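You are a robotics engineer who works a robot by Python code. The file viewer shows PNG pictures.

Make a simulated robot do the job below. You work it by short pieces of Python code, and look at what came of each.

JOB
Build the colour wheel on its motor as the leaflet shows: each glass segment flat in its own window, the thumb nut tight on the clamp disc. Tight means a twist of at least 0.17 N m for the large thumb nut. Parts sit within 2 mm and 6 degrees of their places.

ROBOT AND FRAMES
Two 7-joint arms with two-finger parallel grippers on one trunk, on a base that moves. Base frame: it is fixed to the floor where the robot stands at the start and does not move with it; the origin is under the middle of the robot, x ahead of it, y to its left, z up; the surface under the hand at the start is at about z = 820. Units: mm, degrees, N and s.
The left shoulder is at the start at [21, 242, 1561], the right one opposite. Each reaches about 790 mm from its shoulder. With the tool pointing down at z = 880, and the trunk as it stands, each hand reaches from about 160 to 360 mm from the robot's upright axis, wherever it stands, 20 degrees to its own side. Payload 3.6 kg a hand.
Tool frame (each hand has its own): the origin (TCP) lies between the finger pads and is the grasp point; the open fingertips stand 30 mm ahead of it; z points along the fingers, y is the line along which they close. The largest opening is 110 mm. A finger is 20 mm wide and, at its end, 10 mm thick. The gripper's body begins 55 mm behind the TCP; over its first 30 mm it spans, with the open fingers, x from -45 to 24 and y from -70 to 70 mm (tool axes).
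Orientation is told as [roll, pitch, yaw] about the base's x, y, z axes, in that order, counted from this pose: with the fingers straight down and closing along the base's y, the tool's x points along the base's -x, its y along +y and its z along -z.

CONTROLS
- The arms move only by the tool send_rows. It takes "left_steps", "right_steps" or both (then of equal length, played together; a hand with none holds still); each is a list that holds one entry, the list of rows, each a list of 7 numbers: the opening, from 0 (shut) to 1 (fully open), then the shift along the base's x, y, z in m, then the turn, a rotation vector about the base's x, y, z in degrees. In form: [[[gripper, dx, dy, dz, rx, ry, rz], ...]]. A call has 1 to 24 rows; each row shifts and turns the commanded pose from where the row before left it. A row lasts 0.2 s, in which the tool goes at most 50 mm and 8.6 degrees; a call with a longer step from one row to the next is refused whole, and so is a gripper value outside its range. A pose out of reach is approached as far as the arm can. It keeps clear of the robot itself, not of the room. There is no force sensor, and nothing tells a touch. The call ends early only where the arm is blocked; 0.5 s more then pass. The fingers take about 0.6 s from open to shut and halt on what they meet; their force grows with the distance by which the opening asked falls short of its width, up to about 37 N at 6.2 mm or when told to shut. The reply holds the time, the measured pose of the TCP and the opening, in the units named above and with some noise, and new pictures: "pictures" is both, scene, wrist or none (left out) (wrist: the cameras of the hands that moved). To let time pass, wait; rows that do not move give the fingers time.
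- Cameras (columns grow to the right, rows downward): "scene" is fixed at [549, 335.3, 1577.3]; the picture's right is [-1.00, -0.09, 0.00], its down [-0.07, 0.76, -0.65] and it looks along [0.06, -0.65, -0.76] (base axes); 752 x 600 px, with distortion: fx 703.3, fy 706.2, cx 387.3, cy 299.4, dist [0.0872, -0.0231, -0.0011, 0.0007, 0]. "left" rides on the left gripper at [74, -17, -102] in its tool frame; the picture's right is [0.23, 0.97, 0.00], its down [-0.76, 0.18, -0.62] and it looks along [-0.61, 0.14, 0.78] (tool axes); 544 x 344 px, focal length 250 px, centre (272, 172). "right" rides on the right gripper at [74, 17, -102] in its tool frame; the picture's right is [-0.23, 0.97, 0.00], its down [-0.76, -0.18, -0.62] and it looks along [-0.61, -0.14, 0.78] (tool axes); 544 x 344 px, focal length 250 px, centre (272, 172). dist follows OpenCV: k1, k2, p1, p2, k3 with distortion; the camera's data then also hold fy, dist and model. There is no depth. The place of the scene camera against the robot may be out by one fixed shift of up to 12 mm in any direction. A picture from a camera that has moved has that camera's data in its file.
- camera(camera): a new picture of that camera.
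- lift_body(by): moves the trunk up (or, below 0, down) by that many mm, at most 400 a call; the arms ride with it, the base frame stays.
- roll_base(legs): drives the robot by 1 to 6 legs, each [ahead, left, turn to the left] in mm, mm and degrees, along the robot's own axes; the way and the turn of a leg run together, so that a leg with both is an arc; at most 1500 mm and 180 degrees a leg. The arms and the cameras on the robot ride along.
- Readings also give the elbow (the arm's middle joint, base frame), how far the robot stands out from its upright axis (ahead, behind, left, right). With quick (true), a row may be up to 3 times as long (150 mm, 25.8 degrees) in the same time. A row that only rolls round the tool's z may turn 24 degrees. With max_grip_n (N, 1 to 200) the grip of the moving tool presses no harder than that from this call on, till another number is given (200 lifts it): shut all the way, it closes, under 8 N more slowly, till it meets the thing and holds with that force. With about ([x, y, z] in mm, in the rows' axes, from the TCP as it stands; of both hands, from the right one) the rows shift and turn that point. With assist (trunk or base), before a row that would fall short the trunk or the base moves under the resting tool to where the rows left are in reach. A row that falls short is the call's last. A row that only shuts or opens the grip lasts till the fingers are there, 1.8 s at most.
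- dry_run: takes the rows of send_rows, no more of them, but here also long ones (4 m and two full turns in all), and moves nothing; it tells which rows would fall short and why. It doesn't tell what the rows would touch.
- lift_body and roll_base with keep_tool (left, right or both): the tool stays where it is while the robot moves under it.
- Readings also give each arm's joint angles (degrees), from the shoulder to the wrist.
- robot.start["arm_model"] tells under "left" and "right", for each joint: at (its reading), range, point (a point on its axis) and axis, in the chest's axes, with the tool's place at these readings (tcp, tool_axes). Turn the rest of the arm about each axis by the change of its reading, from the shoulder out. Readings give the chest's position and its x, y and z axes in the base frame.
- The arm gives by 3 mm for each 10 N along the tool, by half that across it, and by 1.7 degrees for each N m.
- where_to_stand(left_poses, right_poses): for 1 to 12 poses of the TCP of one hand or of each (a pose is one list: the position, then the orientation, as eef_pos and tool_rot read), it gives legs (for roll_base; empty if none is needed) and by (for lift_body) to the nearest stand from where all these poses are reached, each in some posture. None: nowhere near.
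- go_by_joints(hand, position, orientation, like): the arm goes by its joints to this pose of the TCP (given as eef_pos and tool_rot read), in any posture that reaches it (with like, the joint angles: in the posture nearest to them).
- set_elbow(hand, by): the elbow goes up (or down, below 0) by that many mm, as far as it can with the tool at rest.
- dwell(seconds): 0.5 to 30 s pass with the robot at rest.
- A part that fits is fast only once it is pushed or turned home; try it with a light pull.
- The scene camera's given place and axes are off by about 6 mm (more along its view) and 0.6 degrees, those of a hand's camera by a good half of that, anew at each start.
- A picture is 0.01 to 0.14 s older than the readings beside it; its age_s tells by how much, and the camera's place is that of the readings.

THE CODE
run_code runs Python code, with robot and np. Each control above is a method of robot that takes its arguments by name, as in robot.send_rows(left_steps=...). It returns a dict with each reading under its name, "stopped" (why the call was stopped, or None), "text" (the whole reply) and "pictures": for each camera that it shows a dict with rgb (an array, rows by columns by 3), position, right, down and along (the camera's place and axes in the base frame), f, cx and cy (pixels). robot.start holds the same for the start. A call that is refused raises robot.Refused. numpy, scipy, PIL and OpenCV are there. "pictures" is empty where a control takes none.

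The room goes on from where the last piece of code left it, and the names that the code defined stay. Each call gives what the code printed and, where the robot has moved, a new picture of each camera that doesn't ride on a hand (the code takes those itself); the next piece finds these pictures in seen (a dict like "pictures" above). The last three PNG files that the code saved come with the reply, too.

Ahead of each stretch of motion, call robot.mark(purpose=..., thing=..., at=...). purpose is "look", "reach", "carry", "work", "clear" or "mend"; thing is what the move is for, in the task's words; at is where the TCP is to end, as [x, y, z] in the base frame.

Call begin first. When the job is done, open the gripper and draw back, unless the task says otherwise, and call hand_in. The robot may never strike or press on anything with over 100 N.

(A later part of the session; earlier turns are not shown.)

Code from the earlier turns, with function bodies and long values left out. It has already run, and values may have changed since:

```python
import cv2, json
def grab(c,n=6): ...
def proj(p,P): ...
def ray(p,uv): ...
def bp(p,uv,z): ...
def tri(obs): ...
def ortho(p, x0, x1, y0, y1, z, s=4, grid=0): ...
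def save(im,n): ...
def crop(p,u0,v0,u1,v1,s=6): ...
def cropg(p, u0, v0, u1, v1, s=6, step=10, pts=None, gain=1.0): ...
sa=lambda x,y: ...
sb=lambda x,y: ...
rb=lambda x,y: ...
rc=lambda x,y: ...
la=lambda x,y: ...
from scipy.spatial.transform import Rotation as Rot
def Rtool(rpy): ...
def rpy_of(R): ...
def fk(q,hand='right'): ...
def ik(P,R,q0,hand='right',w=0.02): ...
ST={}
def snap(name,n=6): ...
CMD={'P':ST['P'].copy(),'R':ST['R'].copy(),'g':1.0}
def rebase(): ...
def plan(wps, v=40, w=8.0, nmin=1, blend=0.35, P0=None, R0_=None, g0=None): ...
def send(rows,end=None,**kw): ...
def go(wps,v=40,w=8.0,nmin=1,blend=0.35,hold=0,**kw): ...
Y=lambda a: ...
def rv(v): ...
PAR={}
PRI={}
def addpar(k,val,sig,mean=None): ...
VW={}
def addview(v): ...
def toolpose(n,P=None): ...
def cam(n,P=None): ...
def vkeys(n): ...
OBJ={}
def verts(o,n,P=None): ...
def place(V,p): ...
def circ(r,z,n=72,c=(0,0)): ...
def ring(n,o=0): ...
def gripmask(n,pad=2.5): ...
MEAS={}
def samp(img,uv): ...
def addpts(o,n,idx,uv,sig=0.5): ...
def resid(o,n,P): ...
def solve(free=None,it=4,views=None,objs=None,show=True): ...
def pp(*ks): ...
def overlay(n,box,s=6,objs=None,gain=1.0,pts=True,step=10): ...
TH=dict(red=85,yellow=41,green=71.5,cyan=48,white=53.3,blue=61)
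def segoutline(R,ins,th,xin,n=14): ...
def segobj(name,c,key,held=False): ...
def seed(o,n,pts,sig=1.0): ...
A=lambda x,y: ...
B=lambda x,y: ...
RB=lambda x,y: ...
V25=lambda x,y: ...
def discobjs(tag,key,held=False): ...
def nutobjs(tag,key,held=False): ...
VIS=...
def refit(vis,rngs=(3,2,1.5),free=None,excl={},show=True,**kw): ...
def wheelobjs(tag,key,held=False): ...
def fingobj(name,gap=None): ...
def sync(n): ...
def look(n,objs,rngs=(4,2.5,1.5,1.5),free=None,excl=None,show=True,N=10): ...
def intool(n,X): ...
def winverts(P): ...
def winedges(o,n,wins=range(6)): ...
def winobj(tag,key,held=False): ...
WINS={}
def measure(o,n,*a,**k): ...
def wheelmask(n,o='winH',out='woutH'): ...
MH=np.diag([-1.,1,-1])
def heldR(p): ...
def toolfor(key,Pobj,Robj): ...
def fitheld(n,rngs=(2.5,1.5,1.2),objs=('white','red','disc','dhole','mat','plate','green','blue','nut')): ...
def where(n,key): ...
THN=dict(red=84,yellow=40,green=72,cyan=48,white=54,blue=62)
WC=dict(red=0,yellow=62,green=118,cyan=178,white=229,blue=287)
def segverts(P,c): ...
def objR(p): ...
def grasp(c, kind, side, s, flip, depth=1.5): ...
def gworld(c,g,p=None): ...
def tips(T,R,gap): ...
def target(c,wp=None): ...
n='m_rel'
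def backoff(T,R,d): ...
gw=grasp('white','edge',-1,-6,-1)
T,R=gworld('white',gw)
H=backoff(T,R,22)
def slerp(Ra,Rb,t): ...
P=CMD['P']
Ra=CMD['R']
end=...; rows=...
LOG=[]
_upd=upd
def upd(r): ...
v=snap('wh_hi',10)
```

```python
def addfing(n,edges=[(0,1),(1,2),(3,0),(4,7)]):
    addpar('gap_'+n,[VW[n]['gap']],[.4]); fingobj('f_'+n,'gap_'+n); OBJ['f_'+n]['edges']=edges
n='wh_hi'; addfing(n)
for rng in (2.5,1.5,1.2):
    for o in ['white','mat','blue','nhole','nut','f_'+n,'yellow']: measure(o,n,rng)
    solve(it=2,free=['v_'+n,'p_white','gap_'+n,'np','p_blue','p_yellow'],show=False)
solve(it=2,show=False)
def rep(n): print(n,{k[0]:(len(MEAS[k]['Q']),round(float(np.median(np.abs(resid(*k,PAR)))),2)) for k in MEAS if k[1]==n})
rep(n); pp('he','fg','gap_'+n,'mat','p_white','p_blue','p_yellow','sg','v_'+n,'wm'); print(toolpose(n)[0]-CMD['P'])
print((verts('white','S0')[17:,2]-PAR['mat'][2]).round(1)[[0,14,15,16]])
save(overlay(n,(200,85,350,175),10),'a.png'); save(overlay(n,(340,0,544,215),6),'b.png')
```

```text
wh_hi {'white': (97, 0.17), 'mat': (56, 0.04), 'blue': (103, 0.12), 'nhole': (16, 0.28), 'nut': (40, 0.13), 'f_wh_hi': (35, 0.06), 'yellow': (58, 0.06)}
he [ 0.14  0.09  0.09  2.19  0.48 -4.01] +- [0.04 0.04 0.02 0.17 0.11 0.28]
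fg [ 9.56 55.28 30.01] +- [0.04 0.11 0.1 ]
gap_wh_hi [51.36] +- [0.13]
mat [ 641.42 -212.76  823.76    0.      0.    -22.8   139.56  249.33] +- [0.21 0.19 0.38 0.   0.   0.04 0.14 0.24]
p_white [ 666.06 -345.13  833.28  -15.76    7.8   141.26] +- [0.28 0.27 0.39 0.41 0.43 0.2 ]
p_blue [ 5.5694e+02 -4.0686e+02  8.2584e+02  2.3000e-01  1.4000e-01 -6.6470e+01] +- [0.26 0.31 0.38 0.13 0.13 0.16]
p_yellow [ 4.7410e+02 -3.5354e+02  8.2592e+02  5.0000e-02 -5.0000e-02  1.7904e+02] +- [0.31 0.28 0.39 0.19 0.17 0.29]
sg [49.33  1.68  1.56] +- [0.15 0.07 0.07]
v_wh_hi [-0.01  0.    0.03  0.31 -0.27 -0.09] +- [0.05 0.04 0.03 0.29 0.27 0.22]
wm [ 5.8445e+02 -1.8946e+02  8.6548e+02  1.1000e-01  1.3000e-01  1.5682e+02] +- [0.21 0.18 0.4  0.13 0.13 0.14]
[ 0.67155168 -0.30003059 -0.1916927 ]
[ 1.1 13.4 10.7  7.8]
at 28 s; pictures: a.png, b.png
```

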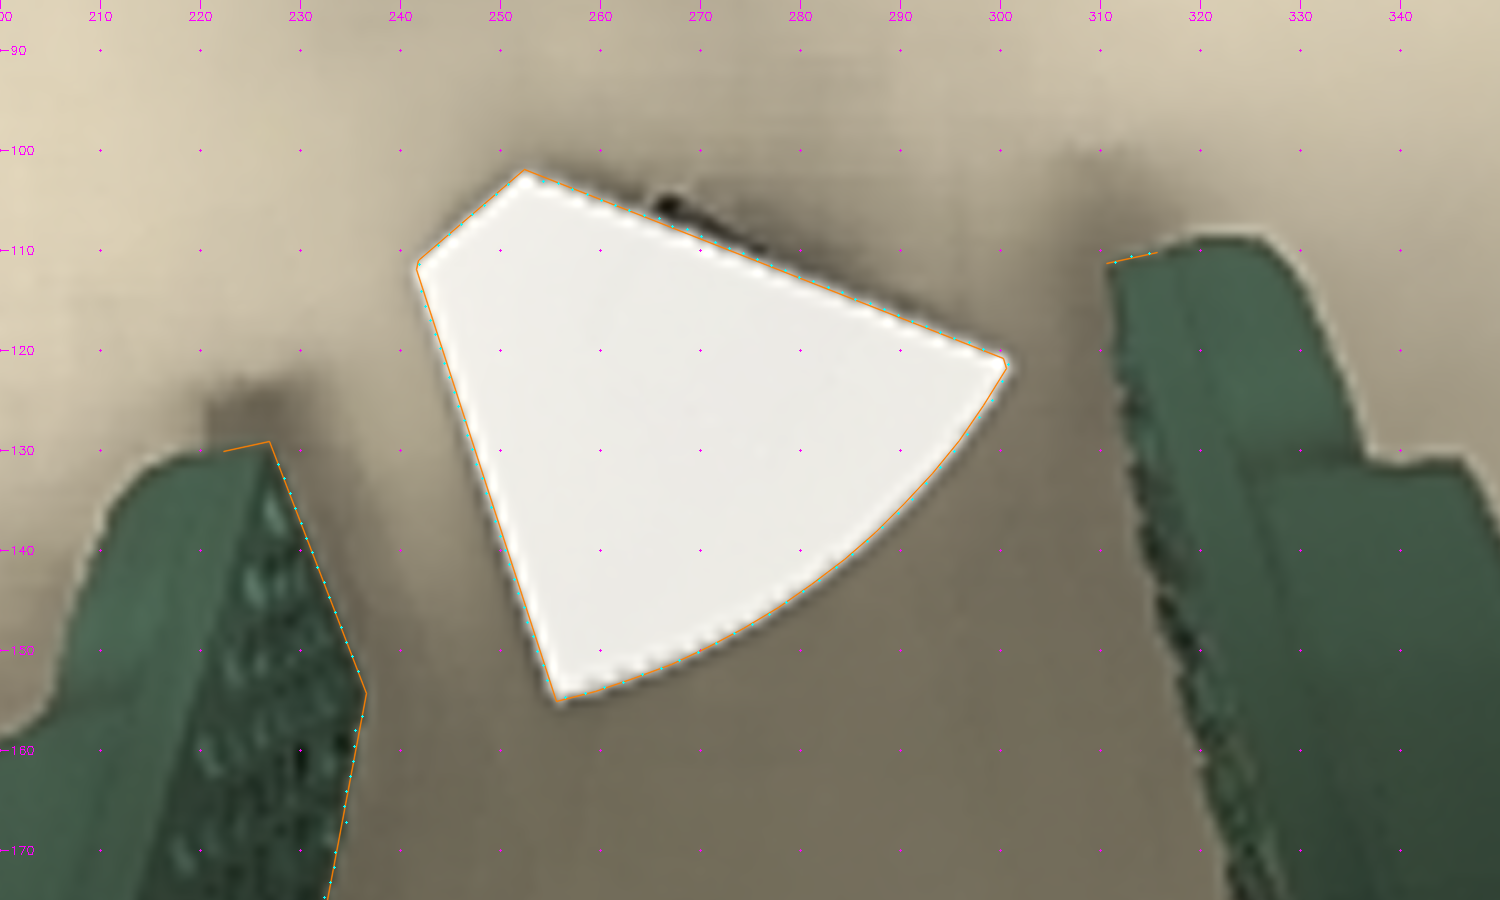

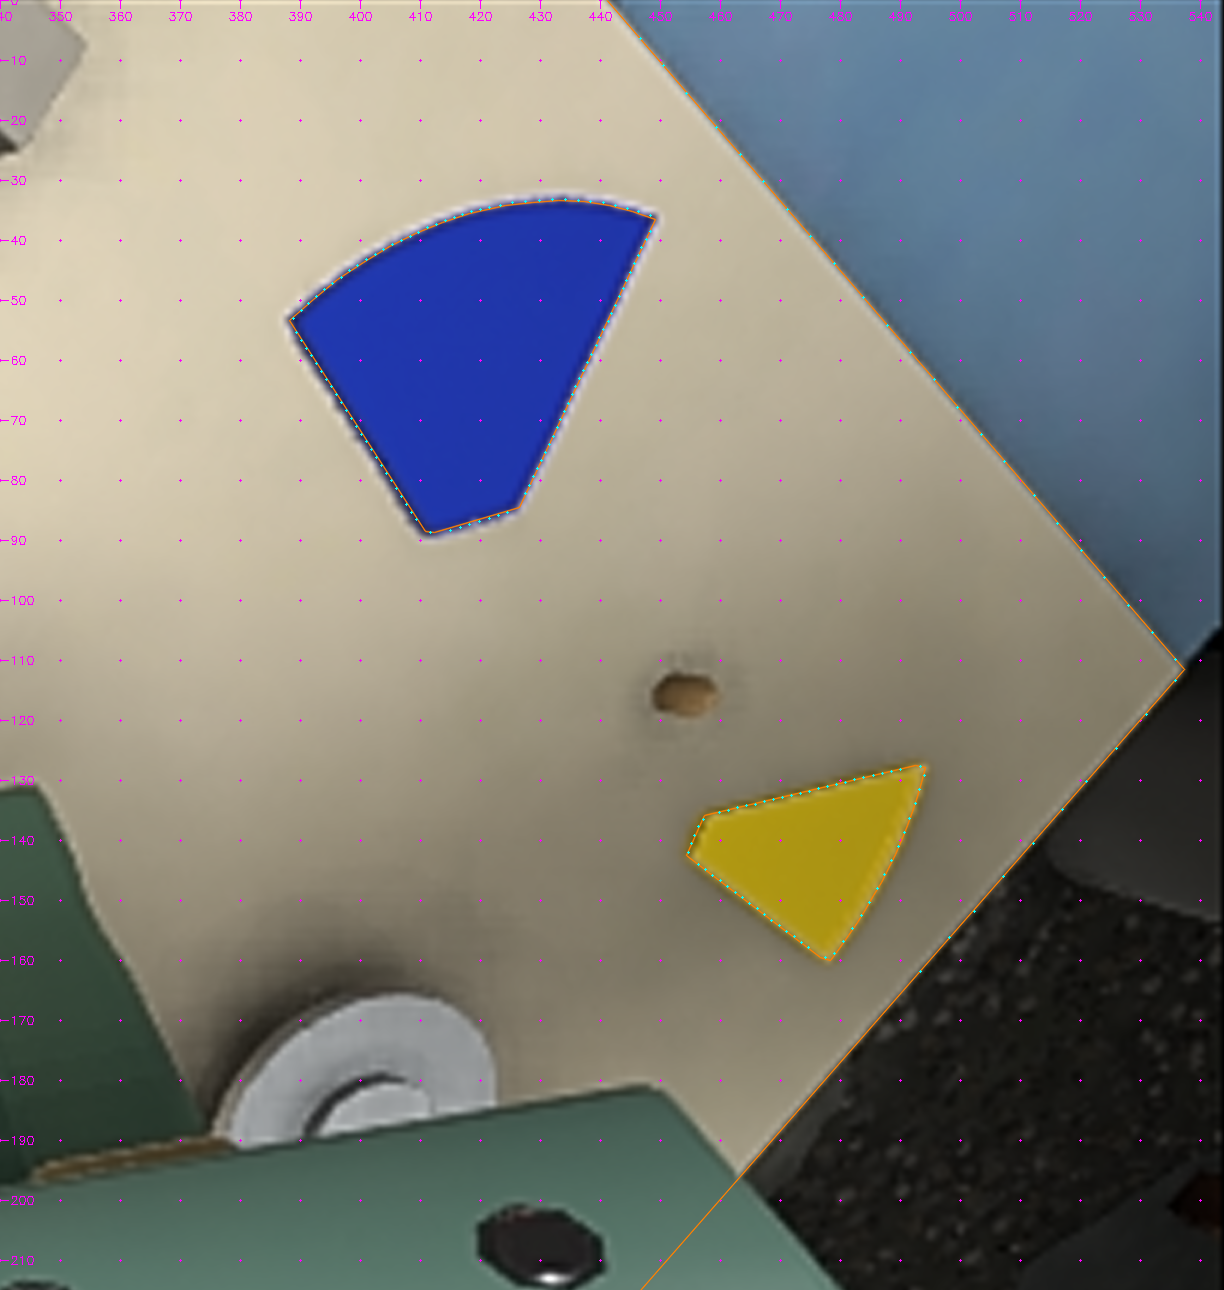

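```python
CONS={}
_resid=resid
def resid(o,n,P):
    if n is None: return CONS[o](P)
    r=_resid(o,n,P); b=OBJ[o].get('bias')
    return r+P[b][1 if 'dist' in VW[n] else 0] if b and MEAS[(o,n)]['J'] is not None else r
_vkeys=vkeys
def vkeys(n): return [] if n is None else _vkeys(n)
def addcons(name,keys,fn,sig):
    CONS[name]=fn; OBJ[name]=dict(keys=keys); MEAS[(name,None)]=dict(sig=sig,Q=[0],J=None)
for c in THN:
    addpar('b_'+c,[0,0],[.15,.2]); OBJ[c]['bias']='b_'+c; OBJ[c]['keys']=OBJ[c]['keys']+['b_'+c]
def onmat(c,idx): addcons('on_'+c,['p_'+c,'sg','mat','g_'+c],lambda P:place(segverts(P,c),P['p_'+c])[17:][idx,2]-P['mat'][2],0.1)
onmat('white',[0]); onmat('green',[0,16]); onmat('red',[14,15]); onmat('blue',[0,14,15]); onmat('yellow',[0,14,15])
addpar('b_f',[0,0],[.15,.2]); PRI['fg'][1][:]=[.4,.3,.02]
solve(it=4,show=False); rep(n); pp('he','fg','gap_'+n,'mat','sg',*['p_'+c for c in THN],*['b_'+c for c in THN],*['g_'+c for c in THN],'v_'+n,'wm')
for c in THN: print(c,(verts(c,'S0')[17:,2]-PAR['mat'][2]).round(1)[[0,14,15,16]])
gw=grasp('white','edge',-1,-6,-1,1.7); T,R=gworld('white',gw); print(T,rpy_of(R),gw[2],(tips(T,R,gw[2]+5)[:,2]-PAR['mat'][2]).round(1))
```

```text
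wh_hi {'white': (97, 0.07), 'mat': (56, 0.08), 'blue': (103, 0.09), 'nhole': (16, 0.25), 'nut': (40, 0.1), 'f_wh_hi': (35, 0.07), 'yellow': (58, 0.03)}
he [ 0.13  0.09  0.1   2.4   0.54 -4.34] +- [0.04 0.04 0.02 0.21 0.11 0.33]
fg [ 9.56 55.41 30.  ] +- [0.04 0.14 0.02]
gap_wh_hi [51.47] +- [0.15]
mat [ 641.31 -212.66  824.35    0.      0.    -22.8   139.57  249.18] +- [0.23 0.18 0.41 0.   0.   0.04 0.14 0.24]
sg [49.67  1.61  1.8 ] +- [0.18 0.09 0.07]
p_red [ 764.49 -145.62  831.62    6.06   14.83 -153.39] +- [0.33 0.21 0.41 0.1  0.15 0.15]
p_yellow [ 4.7400e+02 -3.5352e+02  8.2620e+02 -1.0000e-02 -3.0000e-02  1.7905e+02] +- [0.33 0.28 0.41 0.15 0.14 0.28]
p_green [ 675.94 -261.03  830.41  -12.32   -7.68 -111.49] +- [0.27 0.25 0.42 0.43 0.31 0.31]
p_cyan [ 7.8054e+02 -5.8040e+01  8.3393e+02 -7.0000e-02  4.5000e-01 -2.2840e+01] +- [0.35 0.23 0.43 0.6  0.41 0.27]
p_white [ 666.15 -345.21  833.58  -16.78    8.27  141.24] +- [0.3  0.28 0.42 0.31 0.45 0.19]
p_blue [ 5.5672e+02 -4.0676e+02  8.2624e+02  1.6000e-01  2.0000e-02 -6.6420e+01] +- [0.27 0.32 0.41 0.12 0.11 0.15]
b_red [0.21 0.23] +- [0.05 0.06]
b_yellow [0.24 0.26] +- [0.06 0.05]
b_green [0.16 0.22] +- [0.05 0.06]
b_cyan [0.17 0.16] +- [0.04 0.06]
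b_white [0.07 0.12] +- [0.04 0.06]
b_blue [0.21 0.12] +- [0.04 0.05]
g_red [84.  13.3] +- [0.   0.18]
g_yellow [40.   13.31] +- [0.   0.26]
g_green [72.   13.31] +- [0.   0.22]
g_cyan [48.   13.47] +- [0.   0.24]
g_white [54.   13.38] +- [0.   0.21]
g_blue [62.   13.42] +- [0.  0.2]
v_wh_hi [ 0.01  0.03  0.02  0.17 -0.24 -0.18] +- [0.05 0.04 0.03 0.31 0.27 0.22]
wm [ 5.8436e+02 -1.8943e+02  8.6575e+02  1.0000e-01  1.4000e-01  1.5681e+02] +- [0.23 0.18 0.42 0.13 0.13 0.14]
red [13.3 -0.   0.1  4.2]
yellow [0.  0.  0.1 0.1]
green [ 0.1 11.3  3.1 -0. ]
cyan [7.8 7.6 7.9 7.9]
white [ 0.  13.2 10.4  7.3]
blue [0.  0.1 0.1 0.1]
[ 666.62066847 -342.82479206  862.66745024] [ 14.63710001  11.77949666 115.76244285] 37.6101909130214 [17.2 19.7 13.1 15.6  6.7  4.2  2.6  0.1]
at 28 s; pictures: none, as the robot has not moved
```

```python
sync('wh_hi')
def quick(n,objs,free=(),rngs=(3,1.5,1.2),keep=None,N=10,excl=None):
    v=snap(n,N); addview(v)
    for rng in rngs:
        for o in objs: measure(o,n,rng,keep=keep() if keep else None,excl=excl)
        solve(it=2,free=['v_'+n]+list(free),views=[n],show=False)
    rep(n); pp('v_'+n,*free); T,R=toolpose(n); print('  true-cmd',(T-CMD['P']).round(2),'in tool',(R.T@(T-CMD['P'])).round(2),Rot.from_matrix(R@CMD['R'].T).as_rotvec(degrees=True).round(2))
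def segintool(c,n,key=None):
    T,R=toolpose(n); V=place(segverts(PAR,c),PAR[key or 'p_'+c]); return ((V-T)@R)[[0,14,15,16]].round(2)
r=go([(backoff(T,R,5),R,43.5/110,8),(backoff(T,R,-0.3),R,43.5/110,3)],hold=1)
quick('wh_at',['white','mat','blue','nhole','yellow'])
print(segintool('white','wh_at')); Tt,Rt_=toolpose('wh_at'); print((tips(Tt,Rt_,ST['gap'])[:,2]-PAR['mat'][2]).round(1))
save(overlay('wh_at',(200,85,350,185),10),'a.png')
```

```text
sync wh_hi true-cmd [ 0.53 -0.27 -0.28] [ 0.08  0.39 -0.08]
t 29.7 P [ 665.6 -344.   864.4] rpy [ 14.4  12.  115.9] gap 43.7 q [ 47.   57.6 -72.2  79.8  85.  -94.  -59.3] stopped None
  err [-0.98 -1.09  2.02] [-0.1  -0.3   0.19] rows 6
wh_at {'white': (105, 0.15), 'mat': (43, 0.07), 'blue': (114, 0.07), 'nhole': (16, 0.32), 'yellow': (48, 0.08)}
v_wh_at [-0.01  0.12 -0.09  1.48  0.6   0.5 ] +- [0.04 0.02 0.01 0.04 0.05 0.07]
  true-cmd [0.23 0.45 0.96] in tool [-0.1  -0.14 -1.07] [-0.05 -0.2   0.16]
[[-25.11 -18.61  29.06]
 [ -6.    19.03  28.99]
 [ 14.87  -9.62  29.14]
 [ 10.34 -18.56  29.16]]
[18.  20.4 13.9 16.3  7.3  4.8  3.2  0.7]
at 30 s; pictures: scene, a.png
```

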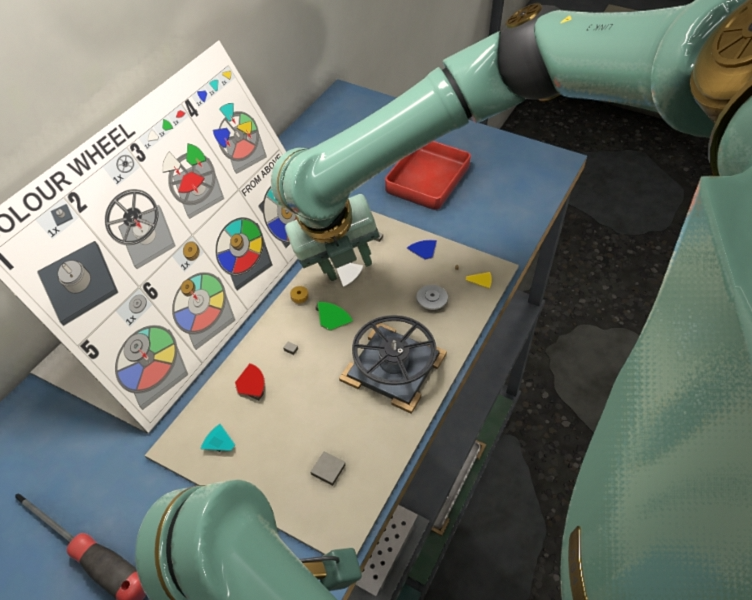

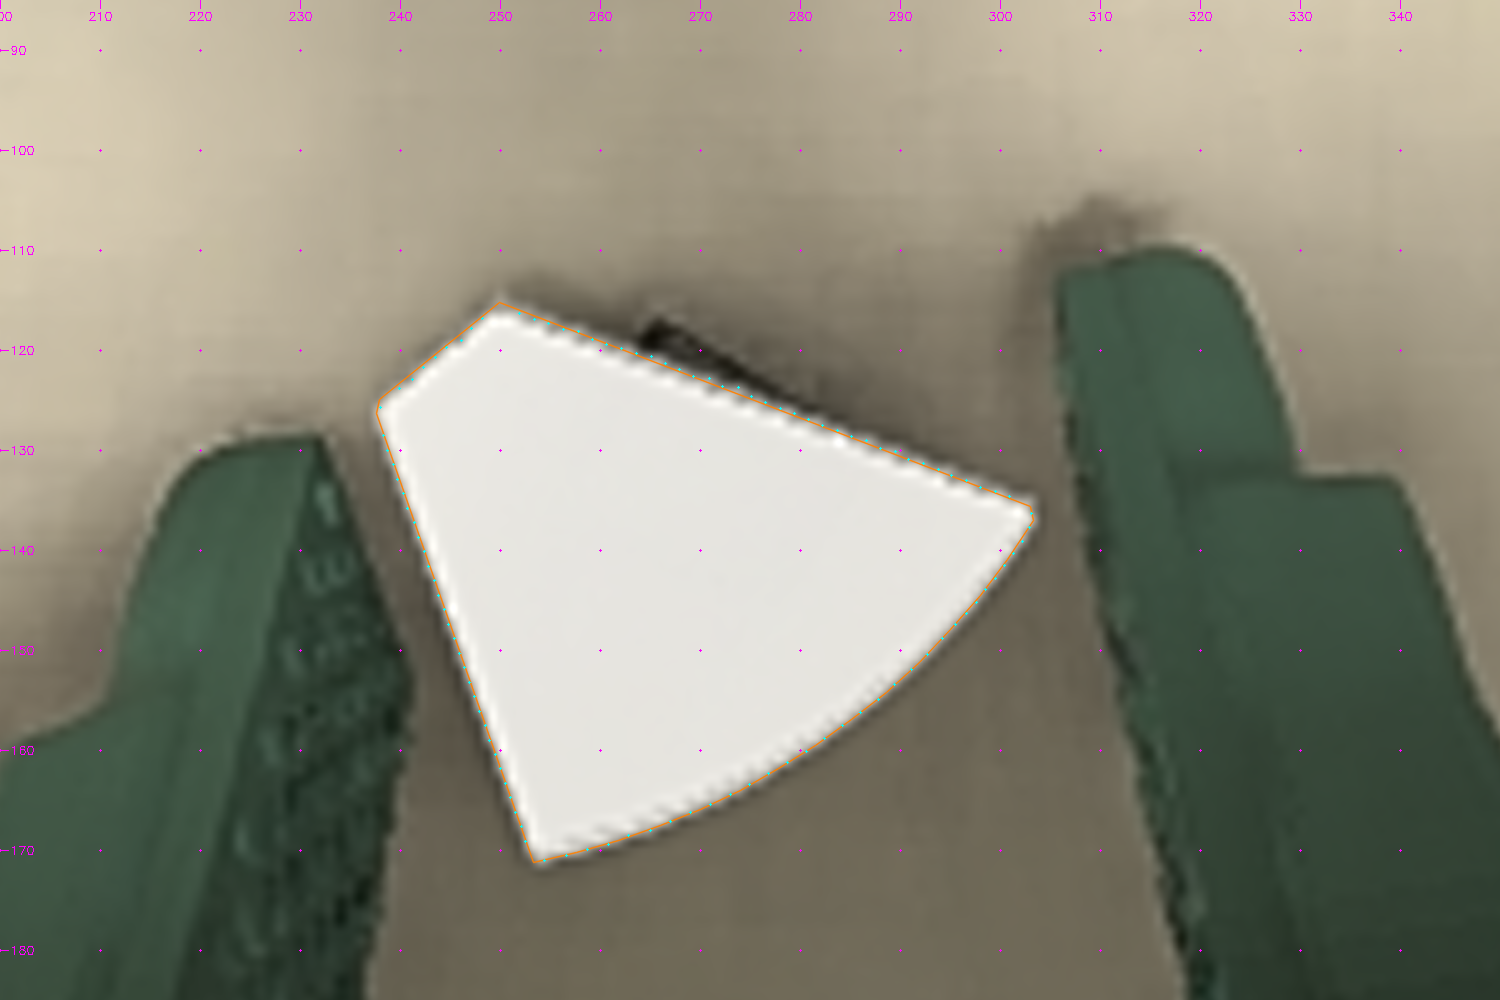

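```python
r=go([(CMD['P']+CMD['R'][:,2]*0.7,None,41/110)],nmin=1,blend=0.01,max_grip_n=9)
r=send([[0.25,0,0,0,0,0,0]]*4,(CMD['P'],CMD['R'],0.25))
def heldfrom(c,n):
    T,R=toolpose(n); p=PAR['p_'+c]; Ro=MH@R.T@objR(p); X=MH@R.T@(p[:3]-T)
    yaw=np.degrees(np.arctan2(Ro[1,0],Ro[0,0])); t=Rot.from_matrix(Ro@rv([0,0,-yaw])).as_rotvec(degrees=True)
    return np.r_[X,t[:2],yaw]
def mkheld(c,n):
    addpar('h_'+c,heldfrom(c,n),[3,3,1.0,1.5,1.5,5]); segobj(c+'H',c,'h_'+c,True); OBJ[c+'H']['bias']='b_'+c; OBJ[c+'H']['keys'].append('b_'+c)
mkheld('white','wh_at'); print(PAR['h_white'])
quick('wh_grip',['whiteH','mat','blue','nhole','yellow'],free=['h_white'])
def heldv(c): return OBJ[c+'H']['fn'](PAR)[[0,14,15,16]].round(2)
print(heldv('white')); Tt,Rt_=toolpose('wh_grip'); print((tips(Tt,Rt_,ST['gap'])[:,2]-PAR['mat'][2]).round(1))
save(overlay('wh_grip',(200,85,350,185),10),'a.png')
```

```text
t 30.3 P [ 665.3 -344.   864. ] rpy [ 14.3  12.  115.9] gap 40.5 q [ 46.9  57.7 -72.2  79.9  84.9 -93.8 -59.4] stopped None
  err [-1.18 -0.89  2.28] [-0.05 -0.39  0.21] rows 1
t 31.5 P [ 666.6 -343.8  864.1] rpy [ 14.1  12.1 115.9] gap 37.5 q [ 46.7  57.8 -72.2  80.   84.7 -93.5 -59.4] stopped None
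  err [ 0.12 -0.69  2.38] [-0.06 -0.61  0.25] rows 4
[  3.99989859  -5.66031503 -29.07925271   0.18440535  -0.15856102
  26.91390006]
wh_grip {'whiteH': (78, 0.07), 'mat': (42, 0.08), 'blue': (116, 0.08), 'nhole': (16, 0.26), 'yellow': (47, 0.08)}
v_wh_grip [ 0.01  0.05 -0.05  0.45 -0.17  0.02] +- [0.05 0.03 0.02 0.05 0.07 0.08]
h_white [  3.77  -5.81 -27.84  -1.06  -0.21  26.84] +- [0.29 0.1  0.52 0.57 0.59 0.31]
  true-cmd [-0.1   0.62  0.76] in tool [-0.43  0.04 -0.89] [ 0.   -0.52  0.19]
[[-24.87 -18.79  27.52]
 [ -5.81  18.87  28.29]
 [ 15.11  -9.75  27.84]
 [ 10.58 -18.69  27.66]]
[16.2 18.6 12.1 14.5  7.3  4.9  3.1  0.7]
at 32 s; pictures: scene, a.png
```

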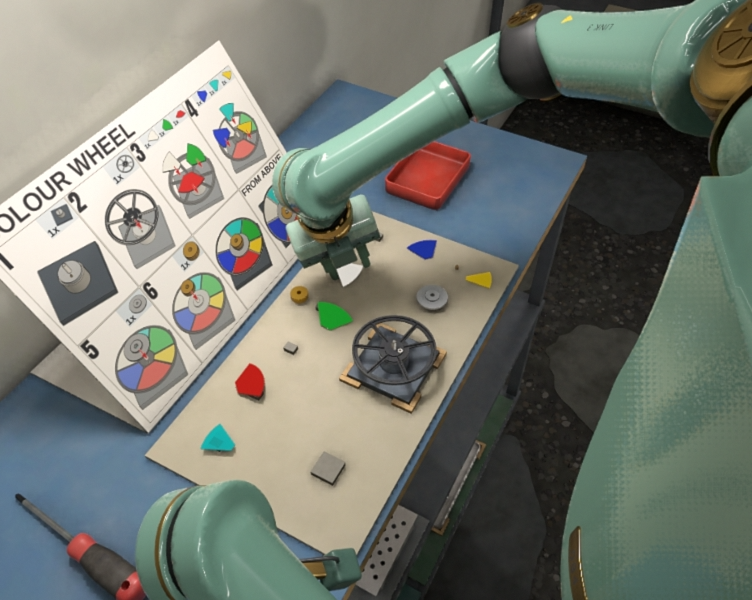

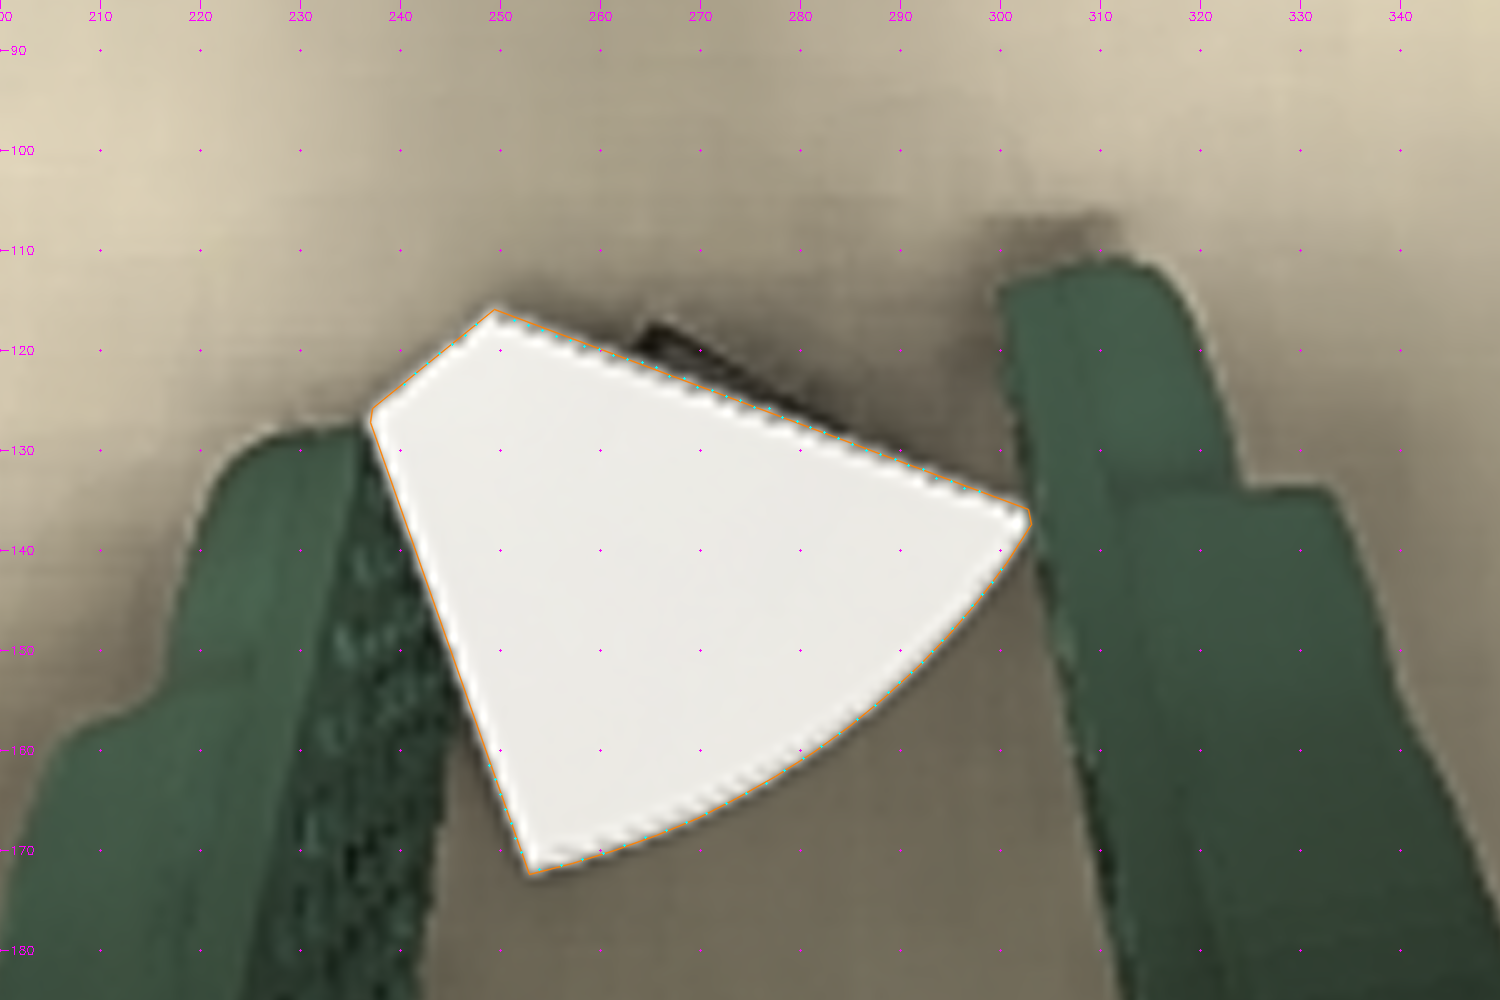

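```python
TIP=30.7
def placepose(c,h,level=True):
    # tool pose with the fingertips h above the wheel's top and the glass over its window
    tg=target(c); p=PAR['h_'+c].copy()
    if level: p[3:5]=0
    R=objR(tg)@heldR(p).T; X=MH@p[:3]
    T=tg[:3]-R@np.array([X[0],X[1],TIP])-R[:,2]*h
    return T,R
T,R=placepose('white',4); print(T,rpy_of(R))
robot.mark(purpose='carry',thing='white glass segment',at=[float(x) for x in placepose('white',0)[0]])
P=CMD['P']; Ra=CMD['R']
rows,end=plan([(backoff(P,Ra,22),Ra,None,14),(np.array([650,-290,925.]),slerp(Ra,R,0.35),None),(T+[0,0,22],R,None),(T,R,None,11)],v=30,w=8.3)
print(len(rows),robot.dry_run(right_steps=[rows[:24]])['text'])
r=send(rows+[[end[2],0,0,0,0,0,0]],end)
PLACED=[]
def occl(n,objs,pad=3,wheel=False):
    c=cam(n); m=np.zeros(VW[n]['rgb'].shape[:2],np.uint8)
    for o in objs: cv2.fillConvexPoly(m,cv2.convexHull(np.round(proj(c,verts(o,n))).astype(np.int32)),1)
    m=cv2.dilate(m,np.ones((2*pad+1,2*pad+1),np.uint8))
    return lambda Q: m[Q[:,1].round().astype(int),Q[:,0].round().astype(int)]==0
OBJ['shaftM']=dict(keys=['wm'],fn=lambda P:place(np.vstack([circ(3,0,16),circ(3,14,16)]),P['wm']))
WI=dict(red=0,yellow=1,green=2,cyan=3,white=4,blue=5)
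def atwheel(n,c=None,rngs=(3,1.5,1.2),extra=('mat','disc','dhole'),N=10,held=None,heldkey=None):
    v=snap(n,N); addview(v); WINS[n]=[WI[k] for k in WI if k not in PLACED]
    held=[c+'H'] if c else (held or []); hk=['h_'+c] if c else (heldkey or [])
    for rng in rngs:
        for o in held: measure(o,n,min(rng,2))
        k1=occl(n,held[:1]+['shaftM']); k2=wheelmask(n,'winM','woutM'); k3=occl(n,[p+'M' for p in PLACED])
        for o in ['woutM','wringM']: measure(o,n,rng if o=='woutM' else 1.5,keep=k1)
        if WINS[n]: measure('winM',n,min(rng,2),keep=k1)
        for p in PLACED: measure(p+'M',n,min(rng,2),keep=k1)
        for o in ('plate',)+tuple(extra): measure(o,n,min(rng,2),keep=lambda Q:k1(Q)&k2(Q)&k3(Q))
        solve(it=2,free=['v_'+n]+hk,views=[n],show=False)
    rep(n); pp('v_'+n,*hk); T,R=toolpose(n); print('  true-cmd',(T-CMD['P']).round(2),Rot.from_matrix(R@CMD['R'].T).as_rotvec(degrees=True).round(2))
    if c: segerr(c,n)
def segerr(c,n):
    V=verts(c+'H',n); W=place(segverts(PAR,c),target(c)); Rt_=objR(target(c))
    print('  corners off (window frame: out, ccw, up)',((V-W)@Rt_)[[0,14,15,16]].round(2).tolist())
    T,R=toolpose(n); print('  tips above wheel',((tips(T,R,VW[n]['gap'])+R[:,2]*(TIP-30)-PAR['wm'][:3])@objR(PAR['wm'])[:,2]).round(1))
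for c in THN:
    OBJ[c+'T']=dict(keys=['wm'],fn=lambda P,c=c:place(segverts(P,c),target(c,P['wm'])))
atwheel('wh_over','white')
save(overlay('wh_over',(150,10,410,215),6,gain=1.3),'a.png')
```

```text
[ 609.57697488 -169.67454059  900.42355798] [ 0.09339859  0.14014894 -1.02709675]
19 every row is in reach
t 35.8 P [ 609.4 -169.4  903. ] rpy [ 0.1  0.5 -0.8] gap 37.5 q [ 45.7  61.8 -75.7 114.   84.1 -87.8  80.1] stopped None
  err [-0.18  0.27  2.58] [0.01 0.36 0.23] rows 20
wh_over {'whiteH': (76, 0.13), 'woutM': (126, 0.09), 'wringM': (16, 0.14), 'winM': (289, 0.14), 'plate': (76, 0.25), 'mat': (19, 0.07), 'disc': (109, 0.18), 'dhole': (16, 0.21)}
v_wh_over [ 0.05 -0.01 -0.08  0.14  1.1  -0.16] +- [0.02 0.03 0.02 0.04 0.04 0.04]
h_white [  3.97  -6.21 -28.56  -0.75   0.24  26.96] +- [0.3  0.11 0.55 0.57 0.61 0.31]
  true-cmd [-0.15  0.58  0.57] [-0.05  0.27  0.22]
  corners off (window frame: out, ccw, up) [[0.13, 0.27, 6.69], [-0.12, 0.26, 6.33], [-0.02, 0.08, 6.92], [0.04, 0.08, 7.0]]
  tips above wheel [4.6 4.6 4.5 4.5 4.6 4.6 4.5 4.5]
at 36 s; pictures: scene, a.png
```

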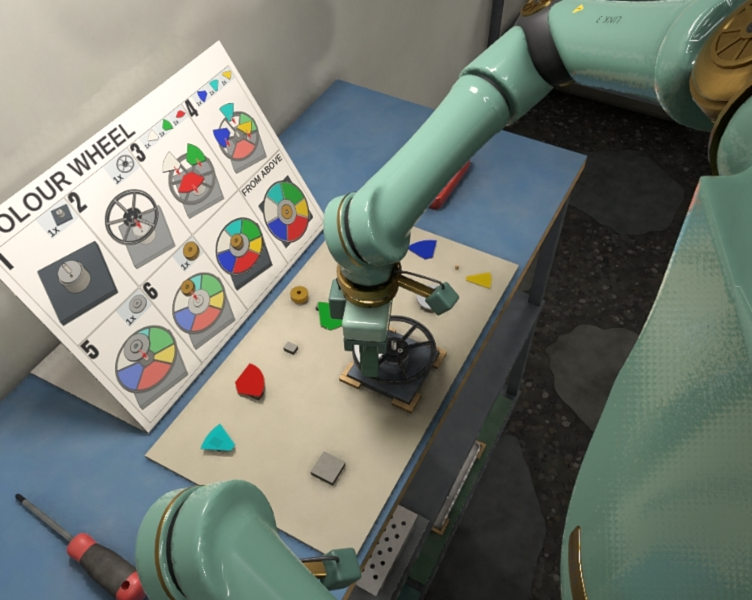

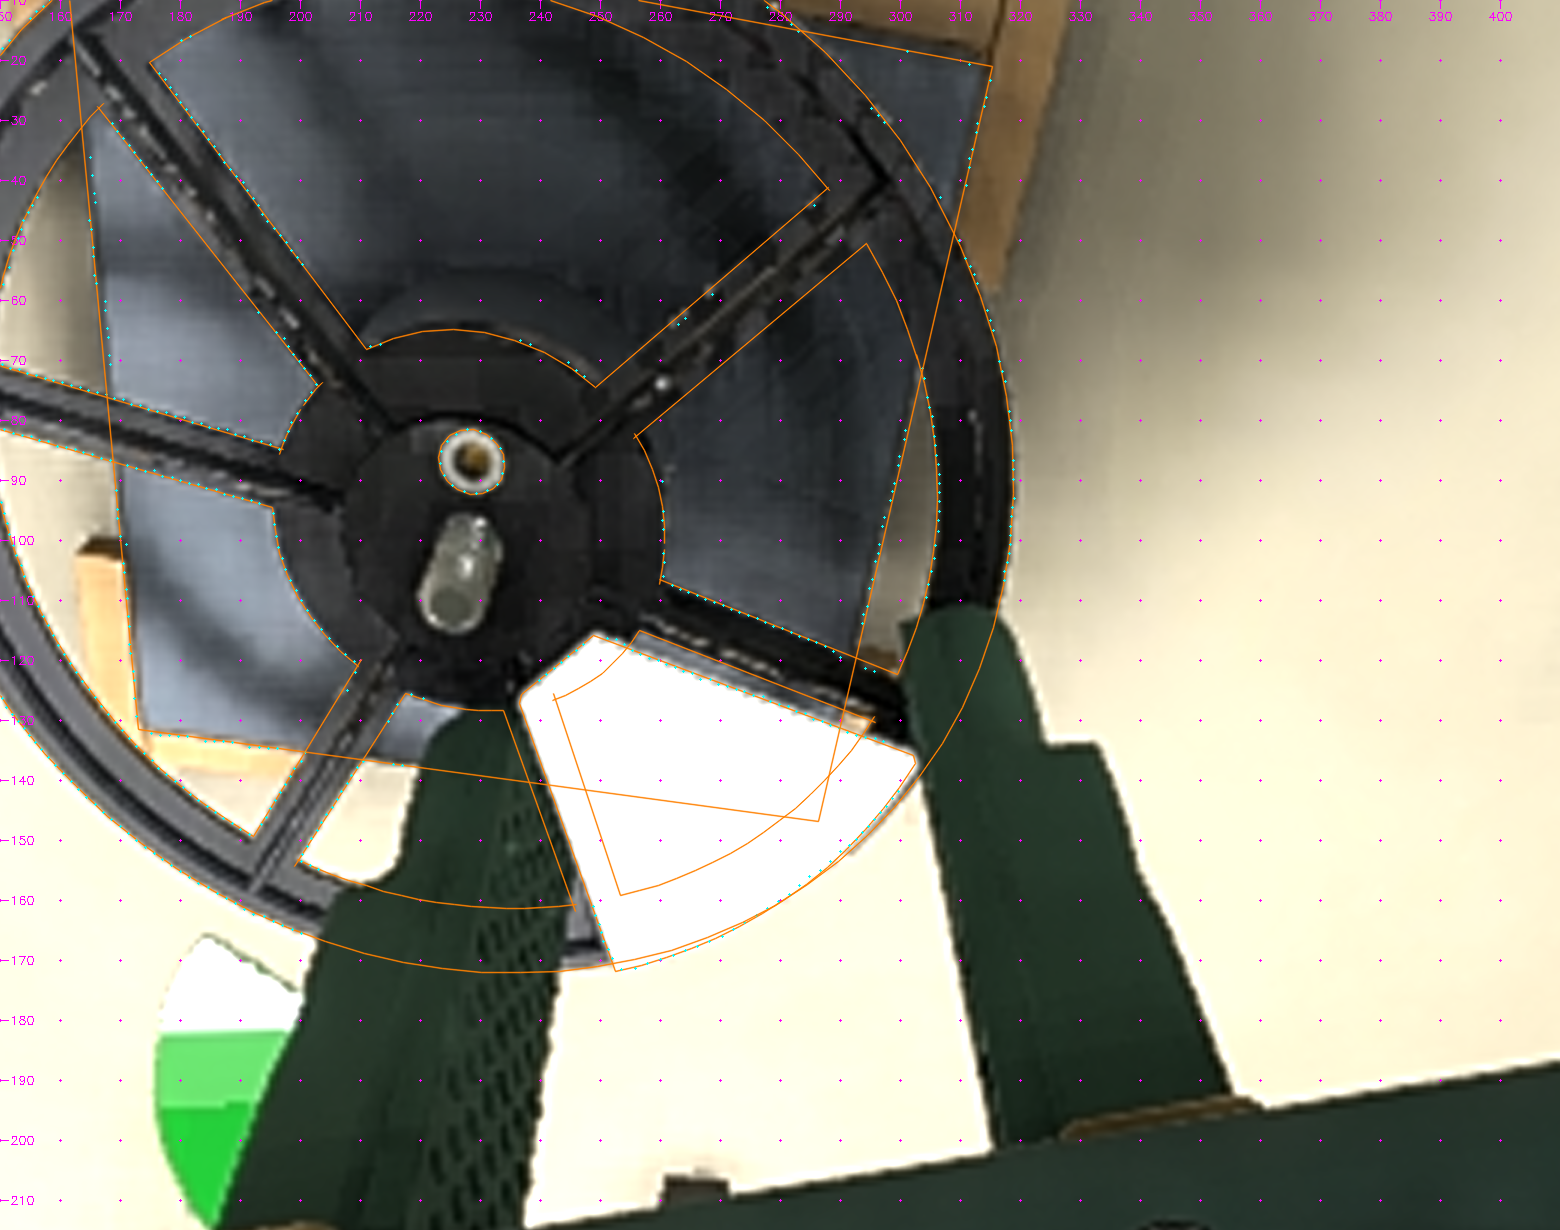

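```python
PRI['h_white'][0][2:5]=[-28.2,0,0]; PRI['h_white'][1][2:5]=[.2,.6,.6]
MEAS.pop(('whiteH','wh_grip')); solve(it=2,free=['h_white','v_wh_over'],views=['wh_over'],show=False); pp('h_white'); segerr('white','wh_over')
sync('wh_over'); T,R=placepose('white',0.4)
r=go([(T,R,None)],v=2.5,hold=1)
atwheel('wh_down','white')
save(overlay('wh_down',(200,85,340,190),10,objs=['whiteH','whiteT','winM','woutM'],gain=1.6,pts=False),'a.png')
```

```text
h_white [  3.78  -6.18 -28.24  -0.44   0.37  27.1 ] +- [0.11 0.07 0.19 0.42 0.34 0.29]
  corners off (window frame: out, ccw, up) [[0.03, 0.41, 6.89], [-0.33, 0.41, 6.79], [-0.19, 0.14, 7.26], [-0.1, 0.14, 7.29]]
  tips above wheel [4.6 4.6 4.5 4.5 4.6 4.6 4.5 4.5]
  sync wh_over true-cmd [-0.15  0.58  0.57] [-0.05  0.27  0.22]
t 36.6 P [ 609.2 -169.5  897.5] rpy [-0.1 -0.2 -1. ] gap 37.5 q [ 45.   61.7 -75.7 113.9  82.6 -86.9  80.5] stopped None
  err [-0.4  -0.21  0.68] [-0.2  -0.34  0.29] rows 4
wh_down {'whiteH': (78, 0.12), 'woutM': (133, 0.16), 'wringM': (16, 0.15), 'winM': (298, 0.13), 'plate': (82, 0.32), 'mat': (16, 0.08), 'disc': (103, 0.17), 'dhole': (16, 0.16)}
v_wh_down [-0.05 -0.01 -0.09 -0.54  0.43 -0.23] +- [0.02 0.03 0.02 0.04 0.03 0.05]
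h_white [  3.72  -5.8  -27.99  -0.3   -1.01  26.93] +- [0.11 0.07 0.19 0.45 0.34 0.29]
  true-cmd [-1.03 -0.25  0.41] [-0.12 -0.28  0.03]
  corners off (window frame: out, ccw, up) [[-0.87, 0.45, 4.13], [-0.76, 0.44, 3.42], [-0.8, 0.52, 3.16], [-0.82, 0.52, 3.33]]
  tips above wheel [0.7 0.7 0.8 0.8 0.8 0.8 0.9 0.9]
at 37 s; pictures: scene, a.png
```

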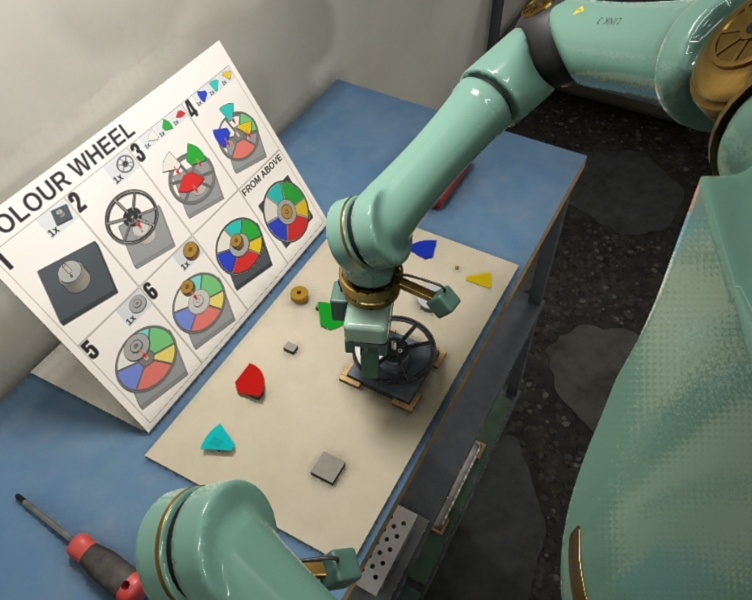

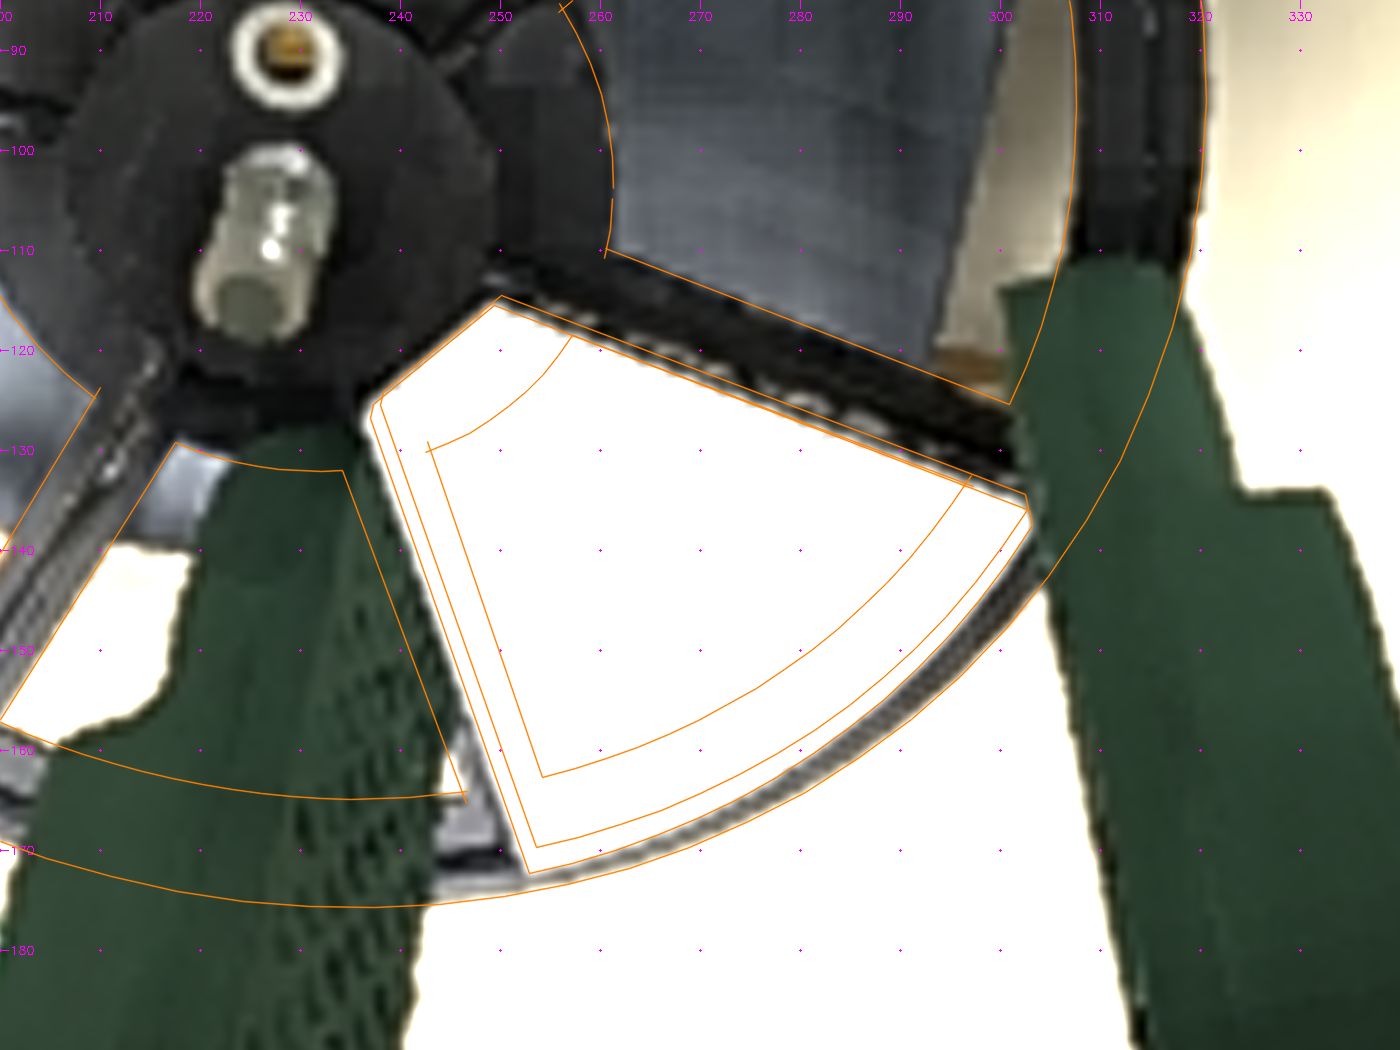

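```python
sync('wh_down'); T,R=placepose('white',0.3); print(T-CMD['P'])
r=go([(T,CMD['R'],None)],nmin=1,blend=0.01,hold=1)
atwheel('wh_down2','white')
save(overlay('wh_down2',(200,85,340,190),10,objs=['whiteH','whiteT'],gain=1.6,pts=False),'a.png')
for l in LOG: print(l)
```

```text
sync wh_down true-cmd [-1.03 -0.25  0.41] [-0.12 -0.28  0.03]
[ 1.05924185 -0.14164086 -0.51441086]
t 37.2 P [ 609.8 -169.9  896.6] rpy [ 0.   0.2 -1.2] gap 37.5 q [ 45.2  61.6 -75.7 113.6  83.  -87.   80.3] stopped None
  err [ 0.17 -0.22 -0.12] [0.03 0.34 0.06] rows 2
wh_down2 {'whiteH': (78, 0.12), 'woutM': (135, 0.1), 'wringM': (16, 0.26), 'winM': (294, 0.25), 'plate': (79, 0.39), 'mat': (16, 0.05), 'disc': (98, 0.13), 'dhole': (16, 0.22)}
v_wh_down2 [ 0.08 -0.18  0.09 -0.18 -0.34  1.  ] +- [0.02 0.03 0.02 0.04 0.04 0.05]
h_white [  3.72  -5.79 -27.99  -0.26  -0.95  26.96] +- [0.12 0.07 0.19 0.45 0.34 0.3 ]
  true-cmd [-0.91  0.23  0.37] [0.01 0.01 0.03]
  corners off (window frame: out, ccw, up) [[-0.67, 0.5, 3.95], [-0.6, 0.49, 3.29], [-0.62, 0.53, 3.03], [-0.64, 0.54, 3.19]]
  tips above wheel [0.6 0.6 0.7 0.7 0.7 0.7 0.7 0.8]
{'t': 28.2, 'left_eef_pos': [679.4, 166.9, 926.9], 'chest position': [292.0, 129.5, 1311.0], 'chest axes': [[0.9982, -0.0044, -0.0593], [0.0044, 1.0, 0.0002], [0.0593, -0.0005, 0.9982]], 'robot x, y, heading': [268.6, 129.5, -0.3], 'right_joint angles': [48.9, 58.5, -72.4, 83.1, 87.1, -98.3, -55.9], 'right_eef_pos': [671.5, -334.7, 882.7]}
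{'t': 29.7, 'left_eef_pos': [679.1, 167.1, 927.0], 'chest position': [291.6, 129.7, 1311.1], 'chest axes': [[0.9983, -0.0044, -0.0589], [0.0044, 1.0, 0.0], [0.0589, -0.0003, 0.9983]], 'robot x, y, heading': [268.6, 129.5, -0.3], 'right_joint angles': [47.0, 57.6, -72.2, 79.8, 85.0, -94.0, -59.3], 'right_eef_pos': [665.6, -344.0, 864.4]}
{'t': 30.3, 'left_eef_pos': [679.3, 167.1, 927.0], 'chest position': [291.8, 129.7, 1311.1], 'chest axes': [[0.9982, -0.0044, -0.0591], [0.0044, 1.0, 0.0], [0.0591, -0.0002, 0.9983]], 'robot x, y, heading': [268.6, 129.5, -0.3], 'right_joint angles': [46.9, 57.7, -72.2, 79.9, 84.9, -93.8, -59.4], 'right_eef_pos': [665.3, -344.0, 864.0]}
{'t': 31.5, 'left_eef_pos': [679.3, 167.2, 926.9], 'chest position': [291.9, 129.8, 1311.1], 'chest axes': [[0.9982, -0.0044, -0.0592], [0.0044, 1.0, -0.0001], [0.0592, -0.0002, 0.9982]], 'robot x, y, heading': [268.6, 129.5, -0.3], 'right_joint angles': [46.7, 57.8, -72.2, 80.0, 84.7, -93.5, -59.4], 'right_eef_pos': [666.6, -343.8, 864.1]}
{'t': 35.8, 'left_eef_pos': [679.4, 166.9, 927.0], 'chest position': [292.0, 129.5, 1311.1], 'chest axes': [[0.9982, -0.0044, -0.0592], [0.0044, 1.0, 0.0002], [0.0592, -0.0004, 0.9982]], 'robot x, y, heading': [268.6, 129.5, -0.3], 'right_joint angles': [45.7, 61.8, -75.7, 114.0, 84.1, -87.8, 80.1], 'right_eef_pos': [609.4, -169.4, 903.0]}
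{'t': 36.6, 'left_eef_pos': [679.3, 166.9, 927.0], 'chest position': [291.8, 129.6, 1311.1], 'chest axes': [[0.9982, -0.0044, -0.0591], [0.0044, 1.0, 0.0001], [0.0591, -0.0004, 0.9983]], 'robot x, y, heading': [268.6, 129.5, -0.3], 'right_joint angles': [45.0, 61.7, -75.7, 113.9, 82.6, -86.9, 80.5], 'right_eef_pos': [609.2, -169.5, 897.5]}
{'t': 37.2, 'left_eef_pos': [679.1, 167.1, 927.0], 'chest position': [291.5, 129.7, 1311.1], 'chest axes': [[0.9983, -0.0045, -0.0589], [0.0045, 1.0, 0.0], [0.0589, -0.0003, 0.9983]], 'robot x, y, heading': [268.6, 129.5, -0.3], 'right_joint angles': [45.2, 61.6, -75.7, 113.6, 83.0, -87.0, 80.3], 'right_eef_pos': [609.8, -169.9, 896.6]}
at 37 s; pictures: scene, a.png
```

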